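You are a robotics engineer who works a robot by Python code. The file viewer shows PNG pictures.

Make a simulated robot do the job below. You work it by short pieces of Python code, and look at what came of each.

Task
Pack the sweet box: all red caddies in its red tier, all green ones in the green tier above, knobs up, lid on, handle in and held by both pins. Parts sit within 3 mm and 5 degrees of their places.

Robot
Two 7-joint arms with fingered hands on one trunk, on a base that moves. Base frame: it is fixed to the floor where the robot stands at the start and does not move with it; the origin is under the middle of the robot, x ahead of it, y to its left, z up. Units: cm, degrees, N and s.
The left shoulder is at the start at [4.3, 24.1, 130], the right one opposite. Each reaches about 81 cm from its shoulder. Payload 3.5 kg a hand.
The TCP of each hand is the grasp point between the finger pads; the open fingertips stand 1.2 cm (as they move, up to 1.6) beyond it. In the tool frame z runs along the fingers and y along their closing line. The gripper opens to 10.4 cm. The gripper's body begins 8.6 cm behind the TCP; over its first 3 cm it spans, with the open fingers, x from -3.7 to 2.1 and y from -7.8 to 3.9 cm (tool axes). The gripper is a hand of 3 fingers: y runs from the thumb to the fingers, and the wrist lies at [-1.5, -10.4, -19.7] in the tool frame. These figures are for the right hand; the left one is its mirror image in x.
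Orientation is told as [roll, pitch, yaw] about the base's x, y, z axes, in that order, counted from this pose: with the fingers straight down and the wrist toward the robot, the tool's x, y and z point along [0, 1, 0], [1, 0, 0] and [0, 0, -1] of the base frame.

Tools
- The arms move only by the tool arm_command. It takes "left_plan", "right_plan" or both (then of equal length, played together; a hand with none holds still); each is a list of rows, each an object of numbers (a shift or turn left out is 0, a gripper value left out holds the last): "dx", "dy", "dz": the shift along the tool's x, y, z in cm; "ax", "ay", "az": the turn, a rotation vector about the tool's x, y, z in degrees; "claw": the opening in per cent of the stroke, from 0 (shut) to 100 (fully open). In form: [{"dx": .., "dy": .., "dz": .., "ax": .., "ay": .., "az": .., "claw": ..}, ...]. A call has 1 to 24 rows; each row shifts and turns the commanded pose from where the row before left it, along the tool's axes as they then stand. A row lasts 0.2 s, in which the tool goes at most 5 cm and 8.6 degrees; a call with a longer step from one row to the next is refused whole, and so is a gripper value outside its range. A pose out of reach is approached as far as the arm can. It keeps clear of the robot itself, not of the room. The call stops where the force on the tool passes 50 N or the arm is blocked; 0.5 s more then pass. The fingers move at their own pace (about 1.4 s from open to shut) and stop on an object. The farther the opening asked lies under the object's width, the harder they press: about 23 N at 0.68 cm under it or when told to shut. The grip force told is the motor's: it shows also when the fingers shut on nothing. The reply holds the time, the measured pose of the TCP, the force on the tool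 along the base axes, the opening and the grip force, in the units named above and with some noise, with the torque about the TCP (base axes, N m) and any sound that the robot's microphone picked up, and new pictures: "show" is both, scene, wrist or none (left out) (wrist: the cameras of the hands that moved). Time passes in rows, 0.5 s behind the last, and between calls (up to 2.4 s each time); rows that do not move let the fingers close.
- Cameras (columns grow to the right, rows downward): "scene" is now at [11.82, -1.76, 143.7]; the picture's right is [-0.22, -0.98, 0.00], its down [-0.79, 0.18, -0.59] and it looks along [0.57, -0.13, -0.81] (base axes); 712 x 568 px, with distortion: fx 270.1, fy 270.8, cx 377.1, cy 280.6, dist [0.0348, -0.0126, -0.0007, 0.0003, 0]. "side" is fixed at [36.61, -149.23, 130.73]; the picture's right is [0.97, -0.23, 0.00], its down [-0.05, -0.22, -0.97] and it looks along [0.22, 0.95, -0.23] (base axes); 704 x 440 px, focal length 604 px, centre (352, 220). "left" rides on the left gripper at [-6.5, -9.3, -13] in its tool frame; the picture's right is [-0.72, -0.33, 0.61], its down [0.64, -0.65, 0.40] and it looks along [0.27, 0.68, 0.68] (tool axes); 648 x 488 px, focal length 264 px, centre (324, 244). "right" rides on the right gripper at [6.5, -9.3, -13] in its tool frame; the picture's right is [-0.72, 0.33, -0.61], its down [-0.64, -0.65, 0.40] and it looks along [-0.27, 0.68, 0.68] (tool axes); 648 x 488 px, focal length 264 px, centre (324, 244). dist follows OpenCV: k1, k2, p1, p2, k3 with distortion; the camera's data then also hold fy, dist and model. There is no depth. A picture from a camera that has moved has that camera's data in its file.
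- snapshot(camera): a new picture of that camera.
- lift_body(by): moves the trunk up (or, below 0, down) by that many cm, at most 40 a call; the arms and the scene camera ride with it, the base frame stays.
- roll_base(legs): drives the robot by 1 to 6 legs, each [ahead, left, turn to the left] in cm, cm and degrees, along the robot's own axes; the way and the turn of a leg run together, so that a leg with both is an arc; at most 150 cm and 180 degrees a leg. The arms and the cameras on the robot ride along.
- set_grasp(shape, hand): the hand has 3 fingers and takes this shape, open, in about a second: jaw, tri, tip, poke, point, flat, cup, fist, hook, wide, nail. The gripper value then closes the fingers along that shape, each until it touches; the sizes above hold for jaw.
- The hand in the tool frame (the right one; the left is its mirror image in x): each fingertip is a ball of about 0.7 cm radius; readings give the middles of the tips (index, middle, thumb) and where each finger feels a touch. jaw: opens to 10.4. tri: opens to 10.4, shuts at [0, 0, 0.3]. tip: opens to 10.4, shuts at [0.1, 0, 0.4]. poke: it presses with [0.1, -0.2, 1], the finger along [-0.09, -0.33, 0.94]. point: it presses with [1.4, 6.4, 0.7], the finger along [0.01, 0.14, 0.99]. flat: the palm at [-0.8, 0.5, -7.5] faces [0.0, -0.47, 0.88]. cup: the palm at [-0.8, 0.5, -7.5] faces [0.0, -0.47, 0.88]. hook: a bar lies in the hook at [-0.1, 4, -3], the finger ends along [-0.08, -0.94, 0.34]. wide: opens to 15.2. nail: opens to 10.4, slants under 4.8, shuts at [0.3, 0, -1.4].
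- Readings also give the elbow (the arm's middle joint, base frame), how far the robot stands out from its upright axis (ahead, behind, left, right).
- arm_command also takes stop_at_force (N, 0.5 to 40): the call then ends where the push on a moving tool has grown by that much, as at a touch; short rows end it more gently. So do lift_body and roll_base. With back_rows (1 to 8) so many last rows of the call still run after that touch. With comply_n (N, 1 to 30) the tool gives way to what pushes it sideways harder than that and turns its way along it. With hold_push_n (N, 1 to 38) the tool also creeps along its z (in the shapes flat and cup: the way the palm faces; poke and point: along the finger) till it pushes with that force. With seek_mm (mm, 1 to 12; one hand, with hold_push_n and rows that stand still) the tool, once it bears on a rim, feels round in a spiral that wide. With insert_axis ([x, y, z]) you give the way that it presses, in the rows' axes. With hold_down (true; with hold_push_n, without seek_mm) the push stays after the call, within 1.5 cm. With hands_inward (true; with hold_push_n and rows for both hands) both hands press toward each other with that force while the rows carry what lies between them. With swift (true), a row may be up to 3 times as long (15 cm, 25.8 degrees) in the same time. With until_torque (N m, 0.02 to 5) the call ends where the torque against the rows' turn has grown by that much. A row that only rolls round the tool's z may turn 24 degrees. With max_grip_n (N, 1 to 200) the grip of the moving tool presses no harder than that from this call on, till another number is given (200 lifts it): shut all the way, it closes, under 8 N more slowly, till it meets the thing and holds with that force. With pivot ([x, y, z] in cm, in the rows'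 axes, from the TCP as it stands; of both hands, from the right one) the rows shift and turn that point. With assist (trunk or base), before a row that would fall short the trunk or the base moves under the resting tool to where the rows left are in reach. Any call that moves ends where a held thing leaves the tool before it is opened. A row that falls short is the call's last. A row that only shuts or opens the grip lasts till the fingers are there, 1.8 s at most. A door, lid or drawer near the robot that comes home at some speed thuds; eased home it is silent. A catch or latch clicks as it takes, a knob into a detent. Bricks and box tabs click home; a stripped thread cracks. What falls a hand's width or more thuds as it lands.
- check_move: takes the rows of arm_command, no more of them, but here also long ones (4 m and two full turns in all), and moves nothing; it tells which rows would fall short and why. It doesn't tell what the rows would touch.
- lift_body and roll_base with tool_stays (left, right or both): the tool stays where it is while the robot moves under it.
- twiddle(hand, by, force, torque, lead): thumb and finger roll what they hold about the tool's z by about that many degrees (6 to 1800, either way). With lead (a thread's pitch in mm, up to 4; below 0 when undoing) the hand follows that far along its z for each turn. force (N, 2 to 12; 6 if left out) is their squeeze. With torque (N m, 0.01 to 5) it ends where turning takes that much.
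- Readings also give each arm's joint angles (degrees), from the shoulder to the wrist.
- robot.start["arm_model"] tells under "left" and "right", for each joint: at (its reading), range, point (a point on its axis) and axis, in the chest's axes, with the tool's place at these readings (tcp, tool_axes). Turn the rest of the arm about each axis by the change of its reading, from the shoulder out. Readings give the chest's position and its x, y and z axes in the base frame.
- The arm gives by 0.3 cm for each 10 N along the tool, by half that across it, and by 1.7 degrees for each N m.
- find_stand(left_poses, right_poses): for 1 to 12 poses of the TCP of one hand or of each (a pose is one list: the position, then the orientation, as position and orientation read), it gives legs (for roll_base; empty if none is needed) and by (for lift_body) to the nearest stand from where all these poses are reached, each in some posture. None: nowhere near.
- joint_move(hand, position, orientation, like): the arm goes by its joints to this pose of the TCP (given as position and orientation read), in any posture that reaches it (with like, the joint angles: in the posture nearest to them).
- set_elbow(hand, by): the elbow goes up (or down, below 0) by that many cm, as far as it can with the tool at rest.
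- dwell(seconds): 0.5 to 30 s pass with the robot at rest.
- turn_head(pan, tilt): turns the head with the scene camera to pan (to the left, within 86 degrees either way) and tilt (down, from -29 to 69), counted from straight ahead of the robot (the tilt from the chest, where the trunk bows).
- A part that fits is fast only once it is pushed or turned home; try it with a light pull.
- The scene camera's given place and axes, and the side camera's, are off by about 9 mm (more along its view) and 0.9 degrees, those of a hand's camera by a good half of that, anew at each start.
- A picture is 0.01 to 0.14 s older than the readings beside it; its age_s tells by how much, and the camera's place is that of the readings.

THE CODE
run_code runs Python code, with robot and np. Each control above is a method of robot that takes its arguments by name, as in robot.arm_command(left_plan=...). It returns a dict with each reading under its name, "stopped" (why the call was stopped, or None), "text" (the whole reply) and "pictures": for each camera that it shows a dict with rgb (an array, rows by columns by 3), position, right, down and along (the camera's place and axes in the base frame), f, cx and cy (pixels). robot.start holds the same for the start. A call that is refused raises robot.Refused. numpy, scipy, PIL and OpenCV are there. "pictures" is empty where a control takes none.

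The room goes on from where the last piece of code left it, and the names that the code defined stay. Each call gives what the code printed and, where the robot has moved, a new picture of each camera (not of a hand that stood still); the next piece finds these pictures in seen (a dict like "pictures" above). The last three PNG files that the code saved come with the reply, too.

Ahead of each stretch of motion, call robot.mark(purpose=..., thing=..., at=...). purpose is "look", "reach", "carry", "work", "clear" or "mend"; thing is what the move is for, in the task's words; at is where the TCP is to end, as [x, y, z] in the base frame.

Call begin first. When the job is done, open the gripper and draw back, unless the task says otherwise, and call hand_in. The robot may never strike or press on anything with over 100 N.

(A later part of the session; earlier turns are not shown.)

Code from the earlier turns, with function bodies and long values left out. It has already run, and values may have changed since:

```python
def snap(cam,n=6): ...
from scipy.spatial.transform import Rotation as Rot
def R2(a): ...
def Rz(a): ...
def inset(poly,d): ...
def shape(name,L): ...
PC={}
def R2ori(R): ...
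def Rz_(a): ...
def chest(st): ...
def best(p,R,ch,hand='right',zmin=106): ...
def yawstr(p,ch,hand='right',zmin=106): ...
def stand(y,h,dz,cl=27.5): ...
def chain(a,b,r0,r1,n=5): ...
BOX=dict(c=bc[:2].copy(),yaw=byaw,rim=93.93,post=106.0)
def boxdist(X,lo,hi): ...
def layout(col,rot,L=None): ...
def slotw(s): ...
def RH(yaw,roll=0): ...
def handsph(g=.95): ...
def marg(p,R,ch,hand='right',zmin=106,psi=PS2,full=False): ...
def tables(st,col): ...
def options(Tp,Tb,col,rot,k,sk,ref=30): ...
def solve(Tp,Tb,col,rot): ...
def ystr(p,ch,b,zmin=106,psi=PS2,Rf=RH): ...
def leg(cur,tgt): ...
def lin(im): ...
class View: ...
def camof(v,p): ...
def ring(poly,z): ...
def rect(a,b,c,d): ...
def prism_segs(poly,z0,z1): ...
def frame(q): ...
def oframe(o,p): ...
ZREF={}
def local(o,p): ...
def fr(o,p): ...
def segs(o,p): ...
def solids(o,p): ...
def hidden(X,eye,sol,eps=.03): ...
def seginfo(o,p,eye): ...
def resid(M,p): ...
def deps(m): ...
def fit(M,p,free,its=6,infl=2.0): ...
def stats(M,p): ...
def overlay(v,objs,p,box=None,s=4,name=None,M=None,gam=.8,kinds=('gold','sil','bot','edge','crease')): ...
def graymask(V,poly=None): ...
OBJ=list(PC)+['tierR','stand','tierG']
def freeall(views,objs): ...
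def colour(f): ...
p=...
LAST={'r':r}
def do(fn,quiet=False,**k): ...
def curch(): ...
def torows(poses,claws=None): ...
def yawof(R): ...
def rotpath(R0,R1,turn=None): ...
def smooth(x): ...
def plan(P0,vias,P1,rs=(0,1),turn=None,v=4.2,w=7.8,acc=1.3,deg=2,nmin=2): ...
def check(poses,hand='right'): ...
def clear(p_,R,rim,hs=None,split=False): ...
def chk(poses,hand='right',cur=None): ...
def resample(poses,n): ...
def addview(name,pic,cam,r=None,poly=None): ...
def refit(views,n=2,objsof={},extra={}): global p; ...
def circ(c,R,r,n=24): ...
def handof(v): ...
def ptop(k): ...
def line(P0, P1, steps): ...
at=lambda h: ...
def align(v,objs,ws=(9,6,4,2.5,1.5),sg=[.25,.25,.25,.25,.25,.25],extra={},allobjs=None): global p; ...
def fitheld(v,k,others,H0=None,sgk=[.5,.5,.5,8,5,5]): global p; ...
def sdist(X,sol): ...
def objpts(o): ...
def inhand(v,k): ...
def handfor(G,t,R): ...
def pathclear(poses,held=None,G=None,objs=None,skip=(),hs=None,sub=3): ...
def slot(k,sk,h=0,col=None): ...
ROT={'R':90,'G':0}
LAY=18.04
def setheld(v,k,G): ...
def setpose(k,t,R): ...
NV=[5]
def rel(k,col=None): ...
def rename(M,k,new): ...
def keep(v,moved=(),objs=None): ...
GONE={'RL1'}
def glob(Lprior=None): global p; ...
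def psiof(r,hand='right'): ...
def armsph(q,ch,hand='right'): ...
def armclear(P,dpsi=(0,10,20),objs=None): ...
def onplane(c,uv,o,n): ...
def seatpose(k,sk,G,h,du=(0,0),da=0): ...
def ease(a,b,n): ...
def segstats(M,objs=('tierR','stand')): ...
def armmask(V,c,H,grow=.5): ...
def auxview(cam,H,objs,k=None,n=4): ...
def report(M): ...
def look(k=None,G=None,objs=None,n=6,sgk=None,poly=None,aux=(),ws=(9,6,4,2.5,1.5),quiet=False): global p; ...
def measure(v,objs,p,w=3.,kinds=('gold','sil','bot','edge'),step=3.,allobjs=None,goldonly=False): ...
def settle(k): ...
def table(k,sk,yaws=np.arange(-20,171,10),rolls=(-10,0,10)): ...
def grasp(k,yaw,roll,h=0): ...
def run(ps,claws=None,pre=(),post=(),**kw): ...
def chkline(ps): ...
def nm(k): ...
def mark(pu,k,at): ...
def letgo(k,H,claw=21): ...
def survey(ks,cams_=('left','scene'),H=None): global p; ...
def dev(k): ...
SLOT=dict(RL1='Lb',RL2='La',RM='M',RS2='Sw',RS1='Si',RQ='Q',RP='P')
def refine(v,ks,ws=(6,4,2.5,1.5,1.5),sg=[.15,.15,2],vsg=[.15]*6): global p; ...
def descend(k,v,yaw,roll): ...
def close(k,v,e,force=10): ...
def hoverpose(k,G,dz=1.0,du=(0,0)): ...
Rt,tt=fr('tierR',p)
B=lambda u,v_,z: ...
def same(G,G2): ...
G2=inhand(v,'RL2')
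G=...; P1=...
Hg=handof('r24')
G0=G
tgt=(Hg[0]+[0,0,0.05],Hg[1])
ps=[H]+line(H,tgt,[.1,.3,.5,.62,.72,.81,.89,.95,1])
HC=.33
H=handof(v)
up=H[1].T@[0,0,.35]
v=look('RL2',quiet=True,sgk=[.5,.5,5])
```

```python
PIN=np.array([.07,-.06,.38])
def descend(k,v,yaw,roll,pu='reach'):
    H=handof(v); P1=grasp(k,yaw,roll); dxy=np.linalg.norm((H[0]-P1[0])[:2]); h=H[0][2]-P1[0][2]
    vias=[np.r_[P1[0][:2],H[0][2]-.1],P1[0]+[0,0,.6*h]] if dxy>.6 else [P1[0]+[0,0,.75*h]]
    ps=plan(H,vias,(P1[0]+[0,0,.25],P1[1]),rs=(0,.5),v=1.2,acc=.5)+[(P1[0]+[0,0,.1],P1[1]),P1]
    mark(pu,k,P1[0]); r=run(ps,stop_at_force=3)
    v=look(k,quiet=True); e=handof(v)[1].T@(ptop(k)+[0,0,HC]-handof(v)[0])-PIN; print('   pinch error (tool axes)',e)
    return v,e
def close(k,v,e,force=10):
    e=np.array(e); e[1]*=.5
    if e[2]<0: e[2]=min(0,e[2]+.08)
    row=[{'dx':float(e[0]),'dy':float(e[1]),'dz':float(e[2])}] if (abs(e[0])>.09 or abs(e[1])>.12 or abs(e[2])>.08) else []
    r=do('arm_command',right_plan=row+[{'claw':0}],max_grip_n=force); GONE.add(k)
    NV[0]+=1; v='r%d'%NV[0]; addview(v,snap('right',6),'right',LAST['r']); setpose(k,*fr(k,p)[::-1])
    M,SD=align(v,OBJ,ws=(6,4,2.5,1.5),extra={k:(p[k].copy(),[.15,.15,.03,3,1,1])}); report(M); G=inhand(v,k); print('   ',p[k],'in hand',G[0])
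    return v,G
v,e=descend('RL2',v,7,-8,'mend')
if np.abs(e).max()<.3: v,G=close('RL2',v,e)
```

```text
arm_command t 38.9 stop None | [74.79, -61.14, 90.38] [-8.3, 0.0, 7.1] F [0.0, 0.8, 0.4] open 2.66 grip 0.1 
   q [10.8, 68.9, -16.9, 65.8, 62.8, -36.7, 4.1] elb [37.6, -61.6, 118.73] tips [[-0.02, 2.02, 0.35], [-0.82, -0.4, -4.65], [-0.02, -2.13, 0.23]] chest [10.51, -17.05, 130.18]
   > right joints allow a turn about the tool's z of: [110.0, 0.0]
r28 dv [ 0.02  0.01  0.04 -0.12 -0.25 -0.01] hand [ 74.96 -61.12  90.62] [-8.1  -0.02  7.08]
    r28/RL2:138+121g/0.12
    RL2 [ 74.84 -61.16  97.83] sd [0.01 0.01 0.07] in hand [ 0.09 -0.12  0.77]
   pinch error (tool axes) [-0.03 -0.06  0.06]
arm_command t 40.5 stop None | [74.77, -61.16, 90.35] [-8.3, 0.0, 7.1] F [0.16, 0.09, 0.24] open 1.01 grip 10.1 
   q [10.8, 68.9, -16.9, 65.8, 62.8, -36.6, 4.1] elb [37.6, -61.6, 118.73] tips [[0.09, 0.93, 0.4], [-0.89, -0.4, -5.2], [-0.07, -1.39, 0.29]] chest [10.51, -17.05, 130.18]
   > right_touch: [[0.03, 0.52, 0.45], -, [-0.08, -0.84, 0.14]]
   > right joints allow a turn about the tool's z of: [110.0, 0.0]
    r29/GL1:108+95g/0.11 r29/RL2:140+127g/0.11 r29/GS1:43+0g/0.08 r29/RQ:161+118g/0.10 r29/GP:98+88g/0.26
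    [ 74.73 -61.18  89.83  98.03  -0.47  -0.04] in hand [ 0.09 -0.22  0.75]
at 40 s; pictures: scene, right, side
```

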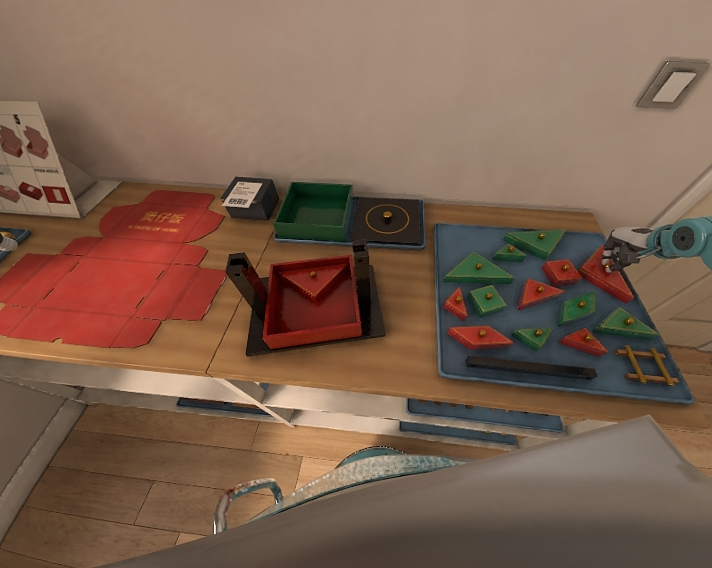

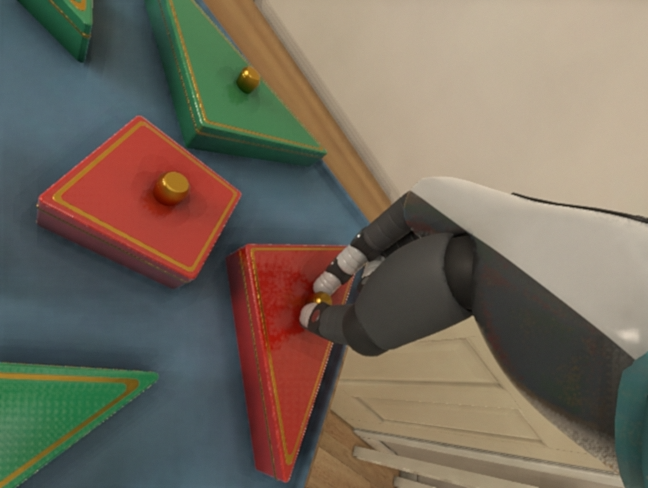

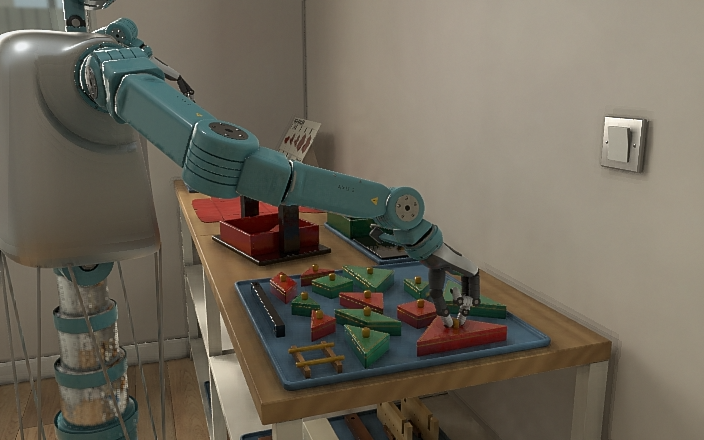

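```python
H=handof(v); P1=hoverpose('RL2',G,1.0,(-.2,.6))
mark('carry','RL2',P1[0])
r=run(plan(H,[],(H[0]+[0,0,4.8],H[1]),acc=1.0))
v=look('RL2',G,sgk=[.1,.1,.1,3,3,3],quiet=True); G2=inhand(v,'RL2')
if same(G,G2):
    G=G2; H=handof(v); P1=hoverpose('RL2',G,1.0,(-.2,.6))
    ps=plan(H,[H[0]+[-1,7,6],B(18.5,-16,102),B(13,-1.5,102),P1[0]+Rt@[2,1.5,2]],P1,rs=(.1,.7),v=4.4,acc=1.1); print(len(ps)); pathclear(ps,'RL2',G)
    r=run(ps); v=look('RL2',G,aux=('left',)); print(dev('RL2')); G=inhand(v,'RL2')
    overlay(v,OBJ,p,(0,0,480,488),2.6,'a.png');
```

```text
arm_command t 41.8 stop None | [74.96, -61.22, 95.18] [-8.2, -0.1, 6.9] F [0.0, 0.2, -1.0] open 0.84 grip 9.7 
   q [6.9, 75.9, -13.9, 72.2, 66.1, -39.6, 7.9] elb [37.39, -63.12, 122.35] tips [[0.09, 0.93, 0.4], [-0.84, -0.23, -5.9], [-0.07, -1.39, 0.29]] chest [10.51, -17.06, 130.18]
   > right_touch: [[0.02, 0.36, 0.43], -, [-0.04, -0.88, 0.21]]
   > right joints allow a turn about the tool's z of: [110.0, -50.0]
r30 dv [-0.02 -0.    0.16 -0.06 -0.26  0.01] hand [ 74.97 -61.27  95.32] [-8.16  0.02  7.04]
    r30/RL2:155+127g/0.15
    RL2 [ 74.74 -61.33  94.5   98.53  -0.09   1.28] sd [0.02 0.01 0.02 0.23 0.35 0.22] in hand [ 0.08 -0.23  0.81]
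   change in hand: 0.06 cm 1.4 deg
25
  hand: 4.4 4.8 5.4 5.4 6.6 7.6 8.3 8.7 9.0 9.2 9.3 8.1 6.0 6.0 6.0 6.0 6.1 5.9 5.3 5.0 4.0 3.2 2.6 2.3 min stand
  held: 2.1 2.1 2.1 3.1 4.2 5.1 5.8 6.3 6.6 6.8 7.0 7.1 7.1 7.2 5.2 5.2 5.1 3.6 2.6 3.9 3.2 2.2 1.3 1.0 min tierR
arm_command t 47.0 stop None | [52.22, 2.02, 97.83] [-8.1, -1.3, 19.3] F [0.6, 0.5, -1.7] open 0.84 grip 9.9 
   q [63.5, 6.9, -79.7, 92.8, 20.9, -99.6, 78.1] elb [46.74, -27.83, 115.25] tips [[0.09, 0.93, 0.4], [-0.84, -0.23, -5.9], [-0.07, -1.39, 0.29]] chest [10.54, -16.94, 130.23]
   > right_touch: [[0.09, 0.52, 0.4], -, [-0.11, -0.95, 0.21]]
   > right joints allow a turn about the tool's z of: [70.0, -140.0]
r31 dv [ 0.13  0.16  0.07 -0.03 -0.07 -0.08] hand [52.32  1.9  97.94] [-8.16 -1.33 19.29]
    r31/GL2:60+35g/0.07 r31/RL1:99+37g/0.11 r31/GL1:38+0g/0.16 r31/GS1:19+2g/0.27 r31/RQ:4+0g/0.46 r31/RS1:16+5g/0.09 r31/tierR:421+0g/0.42 r31/stand:191+0g/0.24 r31/tierG:254+0g/0.32
    r31/RL2:161+117g/0.14 lx32/RL2:64+23g/0.08
    RL2 [ 52.12   1.8   97.1  109.95   0.44   1.07] sd [0.01 0.01 0.02 0.16 0.27 0.16] in hand [ 0.09 -0.24  0.83]
[-0.11  0.67 -1.03  5.88  0.79  0.84]
at 47 s; pictures: scene, right, side, a.png
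```

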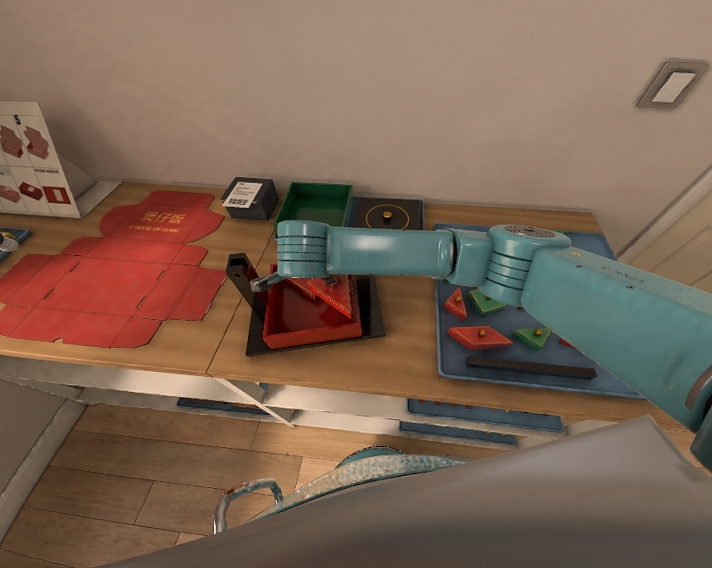

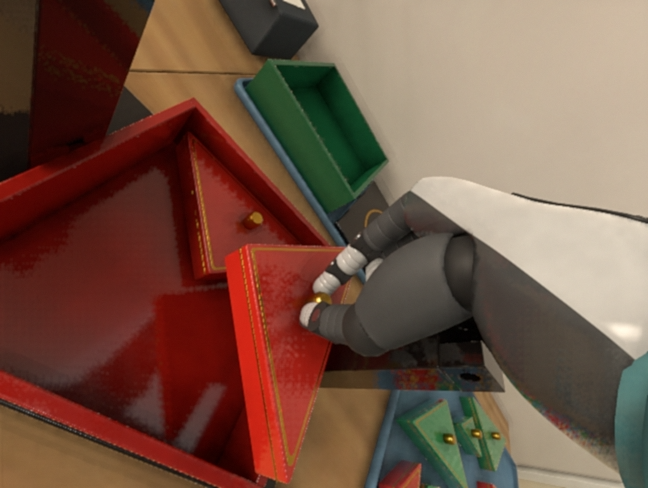

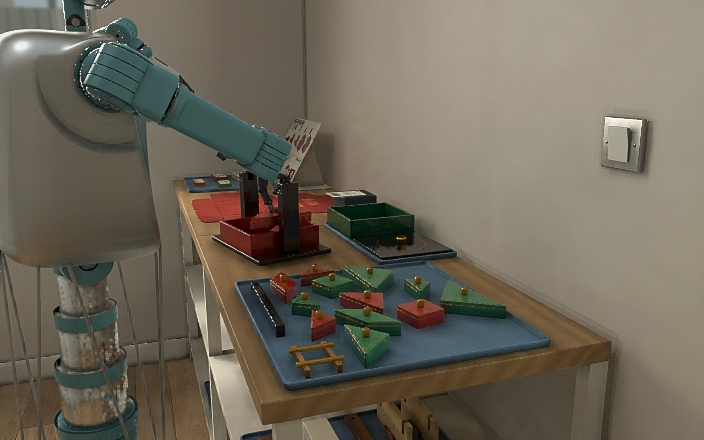

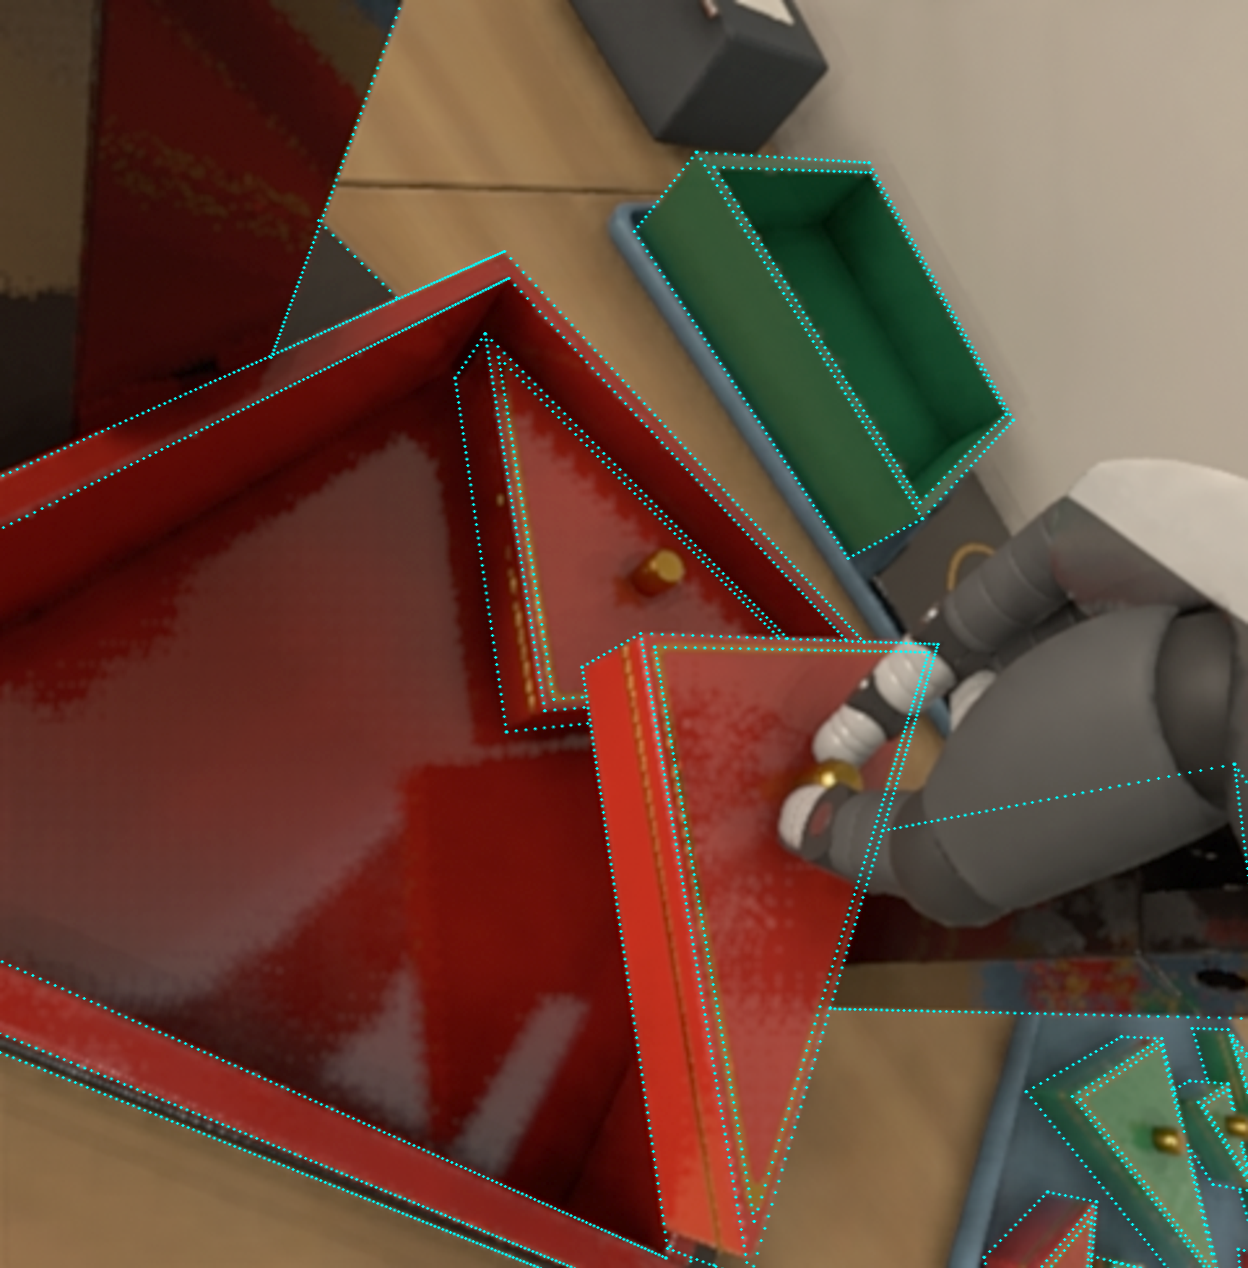

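```python
def poly2(k):
    sh=inset(shape(k,p['dim'][0]),p['dim'][1]); o=[]; n=len(sh)
    for i in range(n):
        a,b,c=sh[i-1],sh[i],sh[(i+1)%n]; e1=(a-b)/np.linalg.norm(a-b); e2=(c-b)/np.linalg.norm(c-b); cut=.3 if e1@e2>.5 else .06
        o+=[b+e1*cut,b+e2*cut]
    return np.array(o)
def gap2(A,Bp):
    def one(A,Bp):
        e=np.roll(A,-1,0)-A; n=np.c_[e[:,1],-e[:,0]]/np.linalg.norm(e,axis=1)[:,None]; return ((Bp@n.T).min(0)-(A*n).sum(1)).max()
    return max(one(A,Bp),one(Bp,A))
def placed(k): return [o for o in PC if o[0]==k[0] and o!=k and ZREF.get(o)]
def inbox(o): q=rel(o); return poly2(o)@R2(q[3]).T+q[:2]
def gaps(k,d,nb=True,da=0):
    s=layout(k[0],ROT[k[0]],LAY)[SLOT[k]]; A=poly2(k)@R2(s[2]+da).T+s[:2]+d; b=p['tdim'][1]
    g={'w':b-np.abs(A).max()}
    if nb: g.update({o:gap2(A,P_) for o,P_ in NB.items()})
    return g
def bestoff(k,nb,tgt=(0,0),lam=.25,cap=.3):
    global NB; NB={o:inbox(o) for o in placed(k)}
    best=max(((min(min(gaps(k,np.array([a,b]),nb).values()),cap)-lam*np.hypot(a-tgt[0],b-tgt[1]),a,b) for a in np.arange(-.3,.31,.02) for b in np.arange(-.3,.31,.02)))
    d=np.array(best[1:]); print('   offset',d,{o:round(float(x),2) for o,x in gaps(k,d,nb).items() if x<1}); return d
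def seatpose(k,sk,G,h,du=(0,0),da=0):
    t,R=slot(k,sk,h); Rt=fr('tier'+k[0],p)[0]; return handfor(G,t+Rt@[du[0],du[1],0],R@Rz(da+SYM.get(k,0)))
SYM={}
def lower1(k,v,G,hstop=3.0):
    H=handof(v); h0=dev(k)[3]; d1=bestoff(k,False); d2=bestoff(k,True); dm=d1*.5+d2*.5; S=lambda h,d:seatpose(k,SLOT[k],G,h,d)
    hs=max(5.1,h0-.6); ps=[H]+line(H,S(hs,d1),[.3,.75,1] if h0>5.2 else [.5,1])+[S(4.6,d1),S(4.0,d1),S(3.4,dm),S(hstop,d2)]
    pathclear(ps,k,G); armclear(S(0,d2),(0,15))
    return ps
ps=lower1('RL2',v,G)
r=run(ps,stop_at_force=3); v=look('RL2',G,aux=('left',)); print(dev('RL2')); G=inhand(v,'RL2')
```

```text
offset [0.   0.16] {'w': 0.3}
   offset [-0.26  0.14] {'w': 0.28, 'RL1': 0.29}
  hand: 2.3 2.1 2.0 2.0 2.0 2.0 2.0 min stand
  held: 0.9 0.7 0.6 0.3 0.3 0.2 0.1 min tierR
  arm: psi -67 elbz 113 m22 clear 3.6; psi -52 elbz 109 m20 clear 3.6
arm_command t 48.9 stop None | [52.18, 1.57, 94.75] [-8.8, -2.2, 20.4] F [-0.5, -0.2, -1.1] open 0.84 grip 10.0 
   q [60.7, 7.8, -82.3, 91.6, 17.4, -96.2, 78.7] elb [46.32, -28.84, 113.75] tips [[0.09, 0.93, 0.4], [-0.84, -0.23, -5.9], [-0.07, -1.39, 0.29]] chest [10.54, -16.94, 130.23]
   > right_touch: [[-0.02, 0.49, 0.34], -, [-0.14, -0.86, 0.23]]
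   > right joints allow a turn about the tool's z of: [70.0, -140.0]
r33 dv [-0.02 -0.07  0.02 -0.1   0.07  0.05] hand [52.26  1.34 94.82] [-8.89 -2.19 20.33]
    r33/GL2:58+32g/0.12 r33/RL1:96+40g/0.17 r33/GL1:36+0g/0.16 r33/GS1:15+2g/0.24 r33/RS1:13+0g/0.09 r33/tierR:495+0g/0.41 r33/stand:211+0g/0.32 r33/tierG:258+0g/0.40
    r33/RL2:165+123g/0.16 lx34/RL2:46+25g/0.10
    RL2 [ 52.06   1.23  94.   110.92  -0.16   0.03] sd [0.01 0.01 0.02 0.16 0.26 0.15] in hand [ 0.09 -0.25  0.81]
[-0.37  0.16 -0.06  2.78 -0.14  0.08]
at 49 s; pictures: scene, right, side
```

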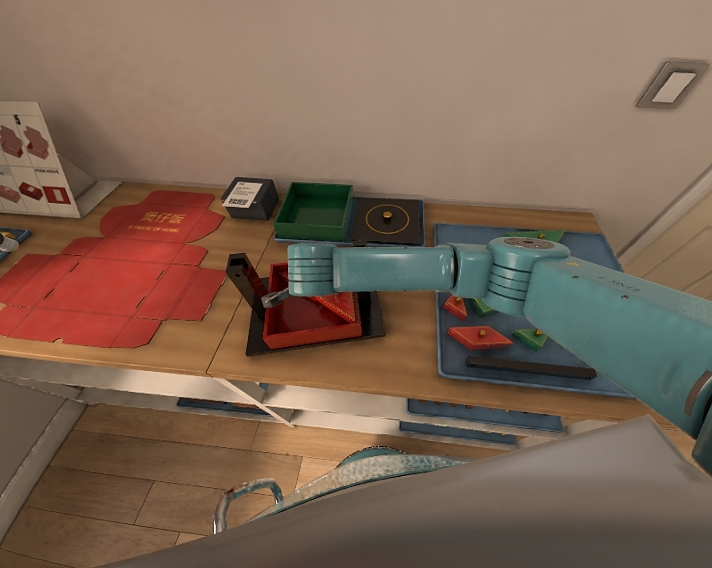

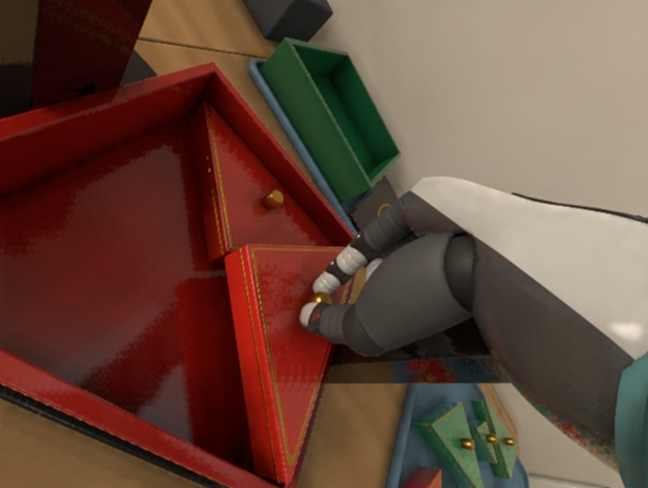

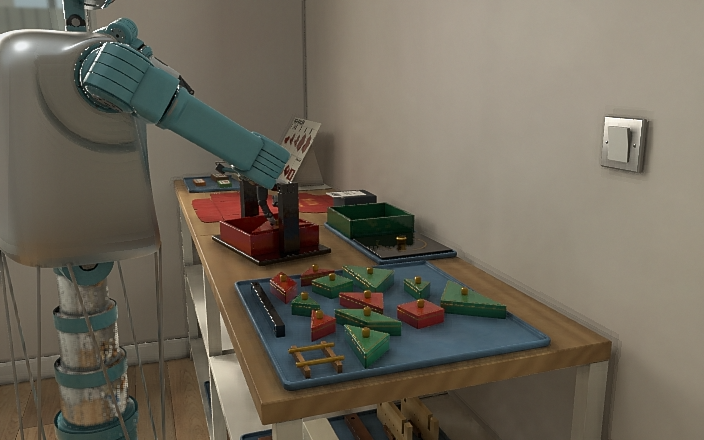

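```python
def lower2(k,v,G,tgt,hstop=.35):
    H=handof(v); q=dev(k); h0=q[3]; d2=bestoff(k,True,tgt); tgt=np.array(tgt,float); S=lambda h,d:seatpose(k,SLOT[k],G,h,d)
    ps=[H]+([S(max(h0-.05,2.7),d2)] if np.linalg.norm(q[:2]-d2)>.08 or abs(q[2])>.4 else [])
    ps+=[S(2.45,d2),S(2.1,d2),S(1.6,.7*d2+.3*tgt),S(1.1,.3*d2+.7*tgt),S(.65,tgt),S(hstop,tgt)]
    return ps
def seat(k,v,G,tgt):
    H=handof(v); h0=dev(k)[3]; S=lambda h,d:seatpose(k,SLOT[k],G,h,d)
    ps=[H]+[S(h,tgt) for h in np.r_[max(h0-.08,.1),np.arange(min(h0-.2,.12),-.33,-.11)]]
    r=run(ps,stop_at_force=2); v=look(k,G,aux=('left',),quiet=True,sgk=[.05,.05,.1,3,2,2]); print('   dev',dev(k)); return v
tgt=(0.02,-0.04)
r=run(lower2('RL2',v,G,tgt),stop_at_force=3); v=look('RL2',G,aux=('left',),quiet=True); print(dev('RL2')); G=inhand(v,'RL2')
if not r['stopped']: v=seat('RL2',v,G,tgt)
overlay(v,OBJ,p,(100,20,420,488),2.8,'a.png');
```

```text
offset [-0.26  0.14] {'w': 0.28, 'RL1': 0.29}
arm_command t 50.7 stop None | [52.73, 1.43, 92.23] [-8.8, -2.2, 20.4] F [0.3, -0.6, -1.1] open 0.84 grip 10.1 
   q [59.9, 7.8, -84.2, 88.4, 16.6, -92.4, 79.7] elb [45.97, -28.53, 113.48] tips [[0.09, 0.93, 0.4], [-0.84, -0.23, -5.9], [0.1, -1.38, 0.35]] chest [10.57, -17.08, 130.17]
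   > right_touch: [[0.02, 0.42, 0.39], -, [-0.06, -0.79, 0.21]]
   > right joints allow a turn about the tool's z of: [70.0, -130.0]
r35 dv [ 0.2   0.04  0.07 -0.05  0.02 -0.03] hand [52.84  1.31 92.5 ] [-8.89 -2.2  20.34]
    r35/RL2:148+93g/0.20 lx36/RL2:36+18g/0.14
    RL2 [ 52.67   1.25  91.61 110.69   0.08  -0.16] sd [0.02 0.01 0.02 0.18 0.3  0.19] in hand [ 0.14 -0.21  0.87]
[ 0.2  -0.04 -0.28  0.39  0.02 -0.18]
arm_command t 52.4 stop stopped in row 6 (right hand): the force on the tool changed by as much as was asked; the commanded pose now lies on the row's line, as far along as the tool got | [52.54, 1.44, 91.9] [-8.7, -2.1, 20.9] F [-0.6, 0.0, 0.3] open 0.84 grip 9.8 
   q [59.5, 7.8, -84.5, 88.3, 16.2, -91.7, 79.6] elb [45.79, -28.93, 113.25] tips [[0.09, 0.93, 0.4], [-0.84, -0.23, -5.9], [0.1, -1.38, 0.35]] chest [10.56, -17.08, 130.17]
   > right_touch: [[0.06, 0.52, 0.39], -, [-0.05, -0.95, 0.3]]
   > right joints allow a turn about the tool's z of: [70.0, -140.0]
   > stopped in row 6 (right hand): the force on the tool changed by as much as was asked; the commanded pose now lies on the row's line, as far along as the tool got
r37 dv [ 0.02  0.03  0.19 -0.09 -0.   -0.1 ] hand [52.7   1.31 92.07] [-8.87 -2.21 20.87]
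    r37/RL2:161+91g/0.16 lx38/RL2:30+18g/0.16
    RL2 [ 52.58   1.24  91.16 110.36  -0.19  -0.14] sd [0.02 0.01 0.02 0.19 0.31 0.18] in hand [ 0.12 -0.17  0.89]
   dev [ 0.11 -0.01 -0.62 -0.05 -0.22 -0.06]
at 52 s; pictures: scene, right, side, a.png
```

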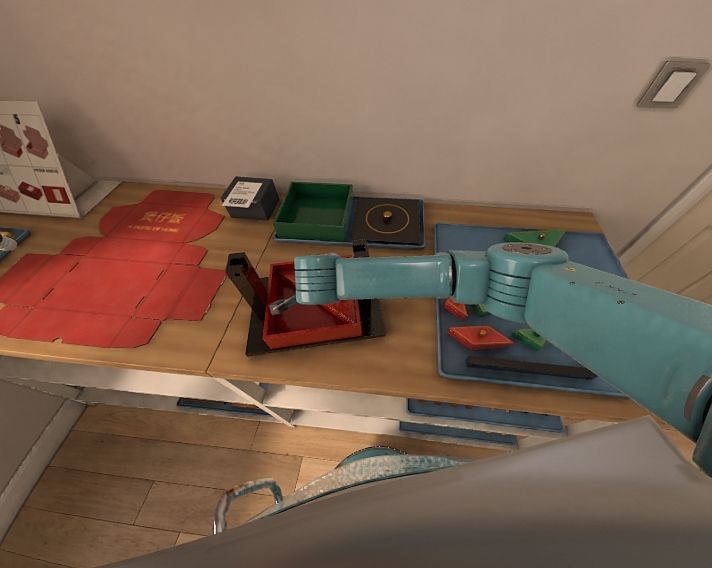

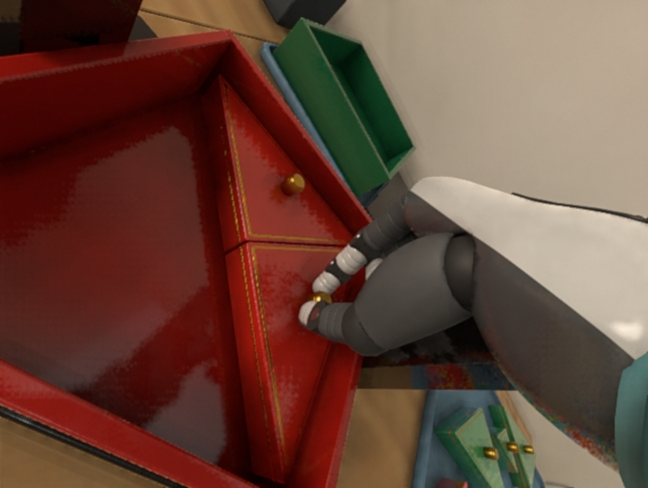

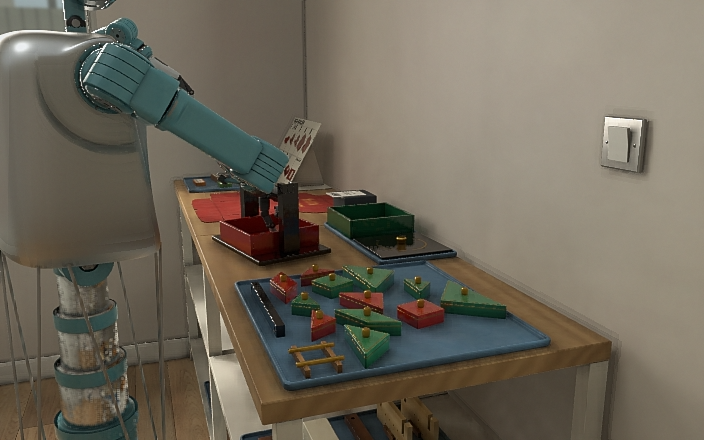

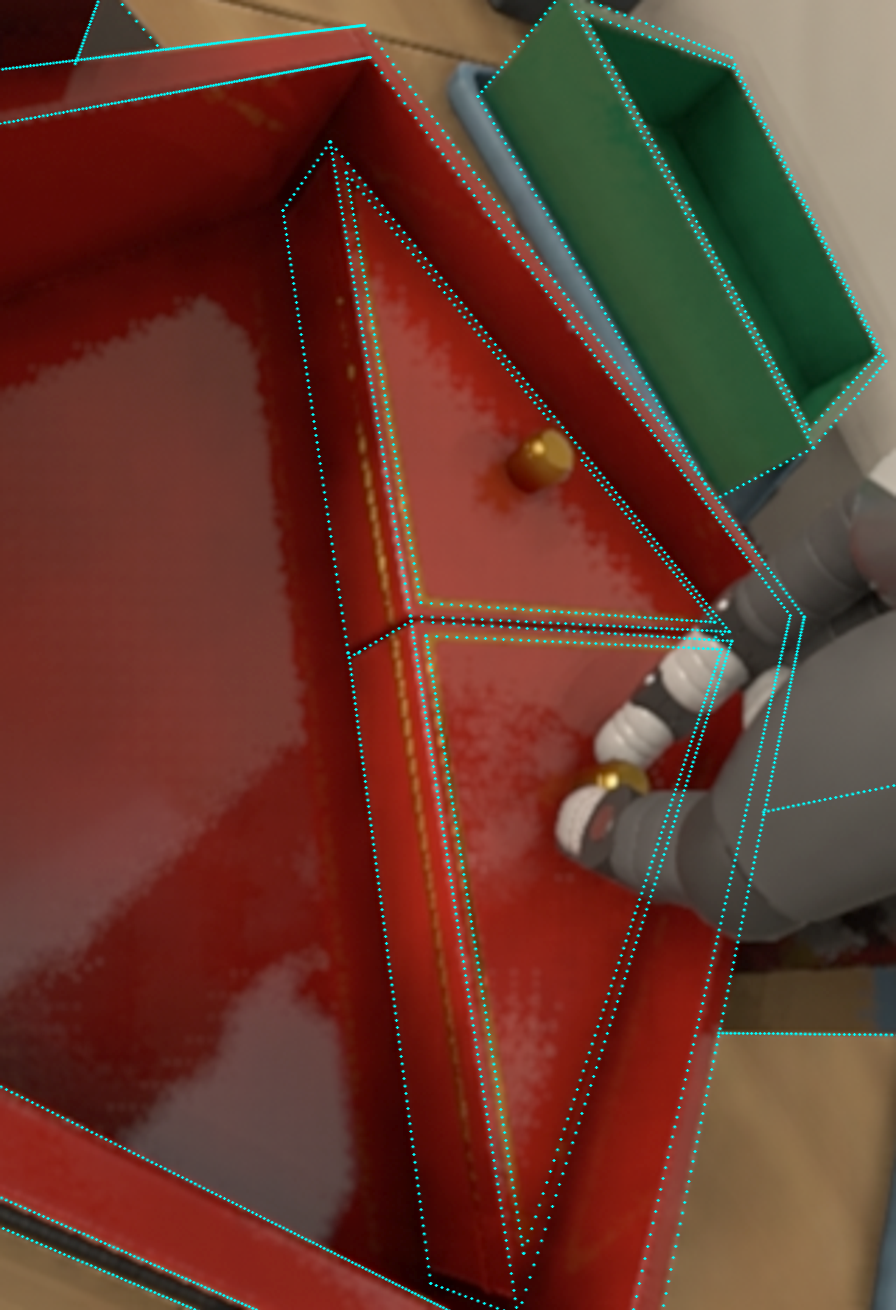

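```python
settle('RL2'); H=handof(v)
P1=grasp('RS2',82,12,2.8)
ps=plan(H,[H[0]+[0,0,8.5],B(-10,-5,101),B(-12,-22,102),np.r_[P1[0][:2]+[-1.5,4],101]],P1,rs=(.22,.92),v=4.4,acc=1.4); print(len(ps)); pathclear(ps,skip=('RS2','RL2')); chkline(ps)
Gp=(P1[1].T@(ptop('RS2')-grasp('RS2',82,12)[0]),P1[1].T@fr('RS2',p)[0]); Ps=seatpose('RS2','Sw',Gp,0); print(Ps[0],R2ori(Ps[1]),clear(*Ps,BOX['rim'],split=True))
print(chk([ps[6],ps[12],P1,grasp('RS2',82,12),(P1[0]+[0,0,6],P1[1]),(B(-12,-15,102),RH(50,12)),(B(-2,2,101),Ps[1]),(Ps[0]+[0,0,6],Ps[1]),Ps]))
```

```text
20
  hand: 1.2 1.7 1.8 1.9 1.6 1.6 3.7 4.4 5.3 7.1 9.3 9.2 9.0 8.4 7.3 5.4 4.2 3.0 2.5 min tierR
  reach: right hand would fall short: row 9, 10, 11, 12, 13, 14, 15, 16, 17, 18 (row 9: joint 4 at its end (1 is at the shoulder); short by 3.0 cm and 4.0 degrees; another posture of the arm reaches the last pose; with assist the robot looks for a place from which the rows are in reach)
[51.95 15.35 91.9 ] [12.    0.   23.86] (np.float64(0.7651485447109345), np.float64(0.555189471188024))
right hand would fall short: row 2, 3 (row 2: joint 4 at its end (1 is at the shoulder); short by 15.9 cm and 23.0 degrees; another posture of the arm reaches the last pose; with assist the robot looks for a place from which the rows are in reach)
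at 52 s; pictures: scene, side
```

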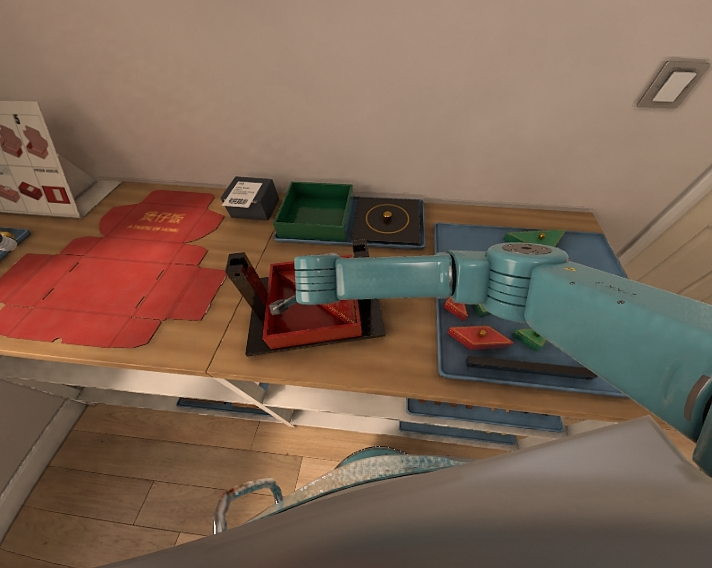

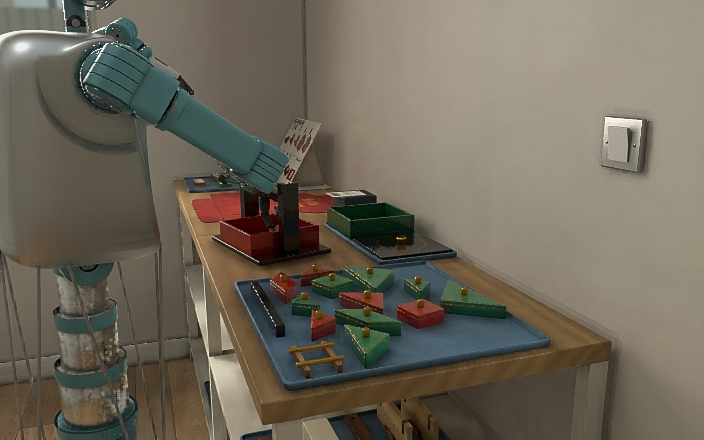

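```python
for vi in ([H[0]+[0,0,8],B(11,-4.5,101),B(10,-24,103),np.r_[P1[0][:2]+[3,4],101]],[H[0]+[0,0,19],B(1,-14,112),np.r_[P1[0][:2]+[3,6],104]]):
    ps=plan(H,vi,P1,rs=(.25,.92),v=4.4,acc=1.4); print(len(ps)); pathclear(ps,skip=('RS2','RL2')); chkline(ps)
    print(chk([ps[3],ps[6],ps[9],ps[12],ps[15],P1,grasp('RS2',82,12),(P1[0]+[0,0,6],P1[1]),(B(10,-18,102),RH(50,12)),(B(9,0,101),Ps[1]),(Ps[0]+[0,0,6],Ps[1]),Ps]))
```

```text
22
  hand: 1.2 1.7 1.9 2.0 2.9 2.9 3.6 3.2 3.3 7.0 8.2 9.9 9.7 9.5 9.0 8.2 7.0 5.2 4.5 3.0 2.5 min tierR
  reach: every row is in reach
every row is in reach
22
  hand: 1.2 1.6 1.7 1.4 1.2 1.9 3.7 4.3 4.2 5.9 8.9 12.5 14.8 13.7 12.2 10.5 8.3 5.6 4.5 3.0 2.5 min tierR
  reach: every row is in reach
every row is in reach
at 52 s; pictures: scene, side
```

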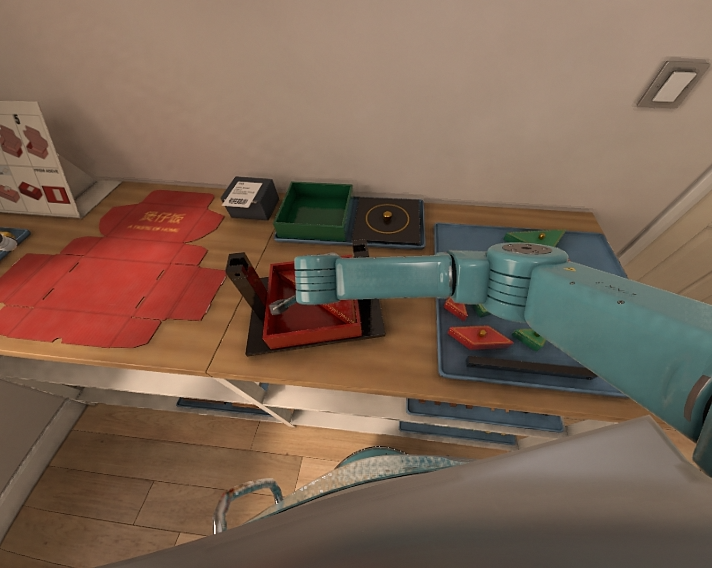

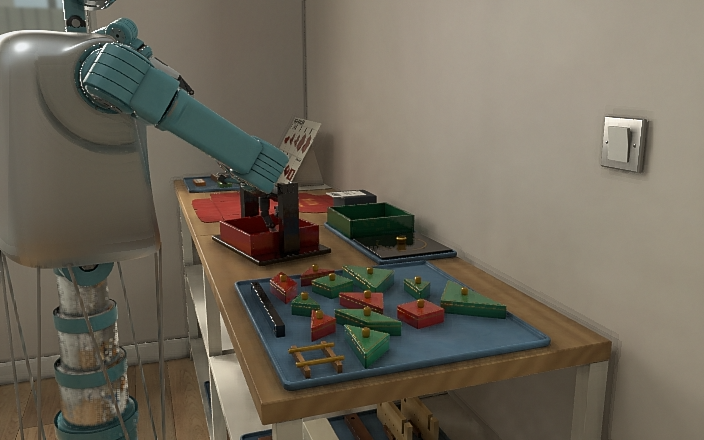

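```python
def goto_next(kprev,k,ps,claw=21):
    r=letgo(kprev,ps[0],claw); print('   opened',r['right_opening'],r.get('right_touch'))
    mark('reach',k,ps[-1][0]); r=run(ps,[None]*5+[26]*(len(ps)-6))
    v=look(k); survey([o for o in PC if ZREF.get(o) and o[0]==kprev[0]]); return v
ps=plan(H,[H[0]+[0,0,8],B(11,-4.5,101),B(10,-24,103),np.r_[P1[0][:2]+[3,4],101]],P1,rs=(.25,.92),v=4.4,acc=1.4)
v=goto_next('RL2','RS2',ps)
overlay(v,OBJ,p,(0,0,480,488),2,'a.png');
```

```text
opened 2.39 None
arm_command t 58.5 stop None | [53.29, -52.15, 93.25] [12.2, -0.1, 81.8] F [0.5, -0.2, 0.1] open 2.71 grip 0.1 
   q [39.6, 94.1, -76.8, 85.0, 146.7, -56.9, -95.0] elb [36.0, -65.1, 130.06] tips [[-0.02, 2.12, 0.36], [-0.91, -0.44, -4.79], [0.01, -2.08, 0.3]] chest [10.57, -17.09, 130.2]
   > right joints allow a turn about the tool's z of: [50.0, -120.0]
r39 dv [-0.07 -0.14  0.15 -0.04 -0.04  0.  ] hand [ 53.26 -52.02  93.45] [12.2  -0.02 81.88]
    r39/GL2:3+0g/0.96 r39/RL1:2+0g/0.64 r39/GL1:36+0g/0.22 r39/RL2:1+0g/1.32 r39/RQ:73+39g/0.17 r39/GQ:25+9g/0.23 r39/RS1:20+0g/0.47 r39/GP:62+47g/0.09 r39/GM:68+55g/0.07 r39/GS2:40+29g/0.25 r39/RS2:40+34g/0.17 r39/RP:48+5g/0.25 r39/tierR:113+0g/0.44 r39/stand:134+0g/0.32 r39/tierG:131+0g/0.59
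    r39/RS2:40+35g/0.15
    RS2 [ 53.32 -52.08 -10.87] sd [0.01 0.02 0.24] in hand [-0.83 -0.04  3.51]
    lx40/RL1:50+22g/0.13 lx40/RL2:67+30g/0.13 sx41/RL1:28+0g/0.34 sx41/RL2:43+6g/0.37
    RL1 [ 0.01 -0.07  0.26 -0.   -0.    0.  ] sd [0.03 0.02 0.35]
    RL2 [ 0.08  0.01 -0.74 -0.   -0.    0.  ] sd [0.02 0.02 0.22]
at 59 s; pictures: scene, right, side, a.png
```

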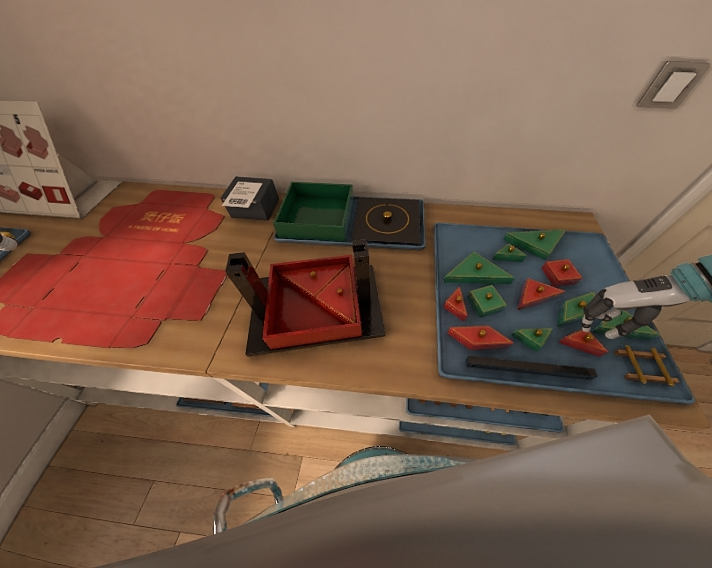

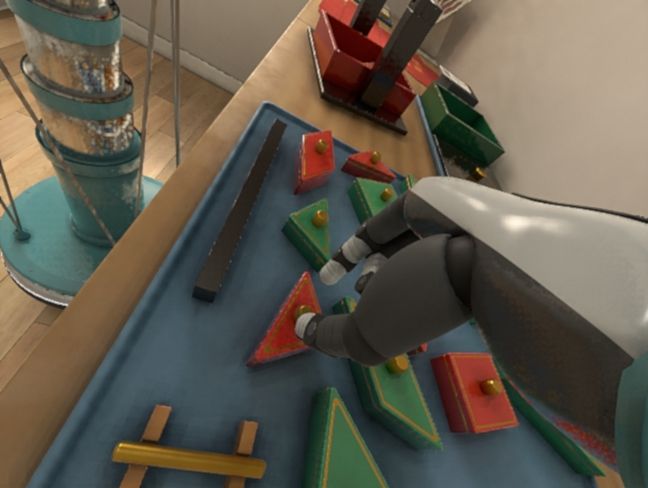

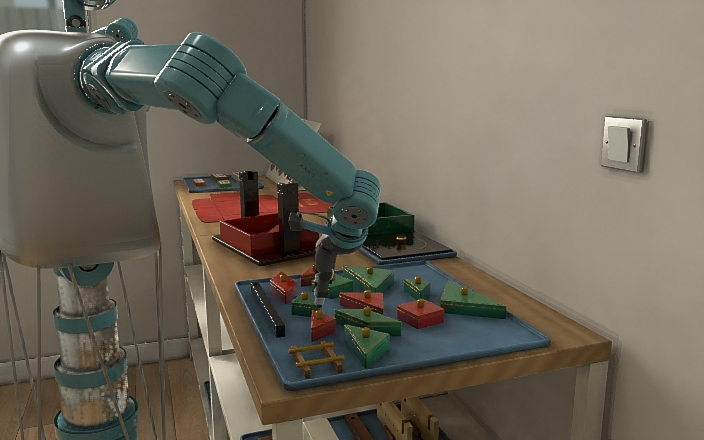

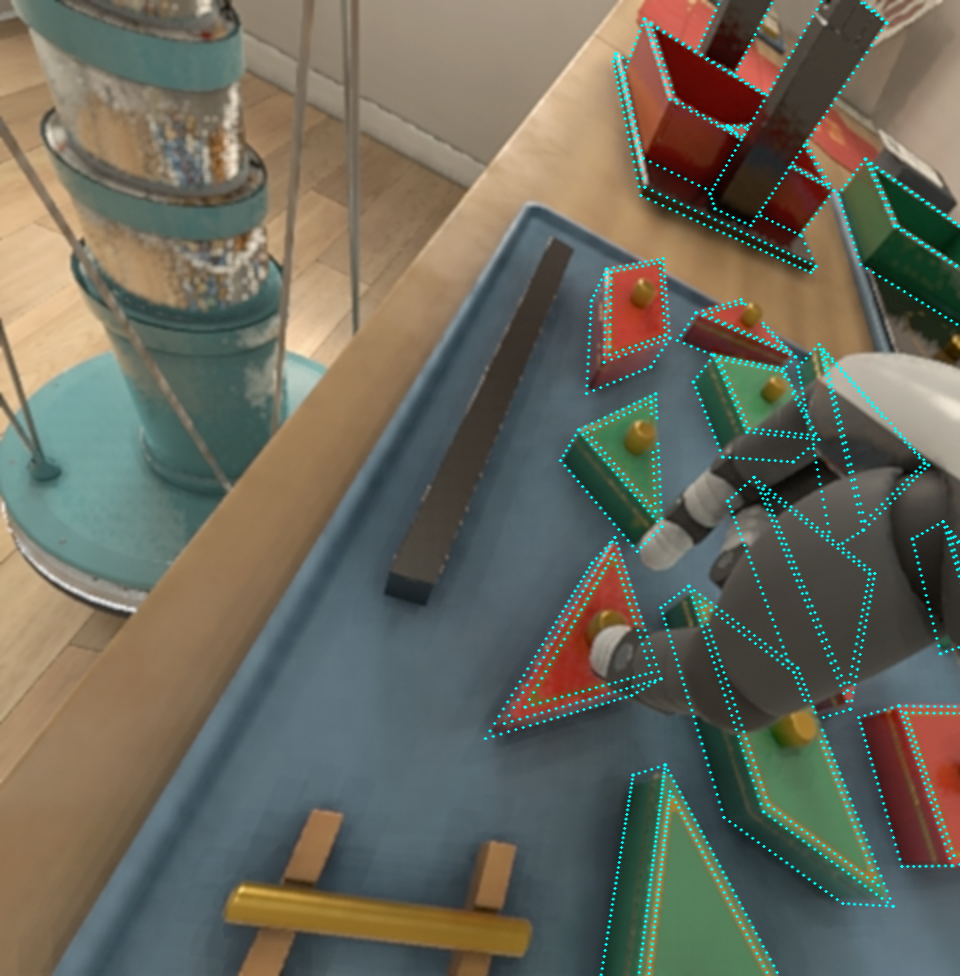

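```python
PIN=np.array([.08,-.1,.38]); HC=.31
v,e=descend('RS2',v,82,12)
if np.abs(e).max()<.3:
    v,G=close('RS2',v,e); H=handof(v); P1=hoverpose('RS2',G,1.0,(0,-.5)); print(P1[0],R2ori(P1[1]))
    ps=plan(H,[H[0]+[0,0,11],B(10.5,-20,102),B(10,1,102),P1[0]+Rt@[.5,-1.5,2.5]],P1,rs=(.15,.8),v=4.6,acc=1.2); print(len(ps)); pathclear(ps,'RS2',G); chkline(ps+[seatpose('RS2','Sw',G,0)])
```

```text
arm_command t 60.9 stop stopped in row 7 (right hand): the force on the tool changed by as much as was asked; the commanded pose now lies on the row's line, as far along as the tool got | [53.54, -52.08, 90.51] [12.2, 0.1, 81.9] F [0.6, 0.1, 0.4] open 2.71 grip 0.1 
   q [38.1, 89.9, -77.9, 80.7, 147.7, -55.6, -97.8] elb [36.7, -64.5, 128.05] tips [[-0.02, 2.12, 0.36], [-0.91, -0.44, -4.79], [0.01, -2.08, 0.3]] chest [10.56, -17.08, 130.2]
   > right joints allow a turn about the tool's z of: [50.0, -110.0]
   > stopped in row 7 (right hand): the force on the tool changed by as much as was asked; the commanded pose now lies on the row's line, as far along as the tool got
r42 dv [-0.01 -0.22  0.11 -0.06  0.05 -0.06] hand [ 53.51 -51.89  90.56] [12.12  0.01 81.97]
    r42/RS2:45+31g/0.16
    RS2 [ 53.32 -52.09 -10.82] sd [0.01 0.02 0.22] in hand [ 0.01 -0.22  0.74]
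   pinch error (tool axes) [-0.   -0.12  0.05]
arm_command t 62.5 stop None | [53.55, -52.07, 90.51] [12.2, 0.1, 81.9] F [0.17, -0.26, 1.12] open 0.76 grip 4.3 
   q [38.1, 89.9, -77.9, 80.7, 147.7, -55.6, -97.8] elb [36.7, -64.5, 128.05] tips [[0.1, 1.07, 0.39], [-0.96, -0.41, -5.25], [0.0, -1.35, 0.34]] chest [10.56, -17.08, 130.2]
   > right_touch: [[0.06, 0.66, 0.49], -, [0.06, -1.03, 0.33]]
   > right joints allow a turn about the tool's z of: [50.0, -110.0]
    r43/GL2:10+1g/0.28 r43/RL1:2+0g/0.65 r43/RQ:50+31g/0.21 r43/GQ:27+10g/0.23 r43/RS1:20+0g/0.37 r43/GP:64+56g/0.10 r43/GM:71+57g/0.06 r43/GS2:41+31g/0.14 r43/RS2:48+35g/0.11 r43/RP:51+5g/0.20 r43/tierR:102+0g/0.41 r43/stand:121+0g/0.32 r43/tierG:132+0g/0.73
    [ 53.29 -52.05  89.84 -10.48  -0.23  -0.24] in hand [ 0.06 -0.19  0.74]
[52.28 14.87 97.66] [12.37 -0.17 23.41]
23
  hand: 2.0 2.1 2.2 4.3 5.7 7.5 8.6 9.2 9.4 9.5 9.5 9.6 6.7 3.8 3.2 3.7 3.6 3.6 4.7 3.7 2.7 2.4 min GM
  held: 1.2 1.1 1.2 2.2 3.4 5.3 6.3 6.9 7.2 7.2 7.3 7.3 6.3 3.1 2.6 3.3 3.6 5.0 4.1 2.7 1.5 1.0 min tierR
  reach: every row is in reach
at 62 s; pictures: scene, right, side
```

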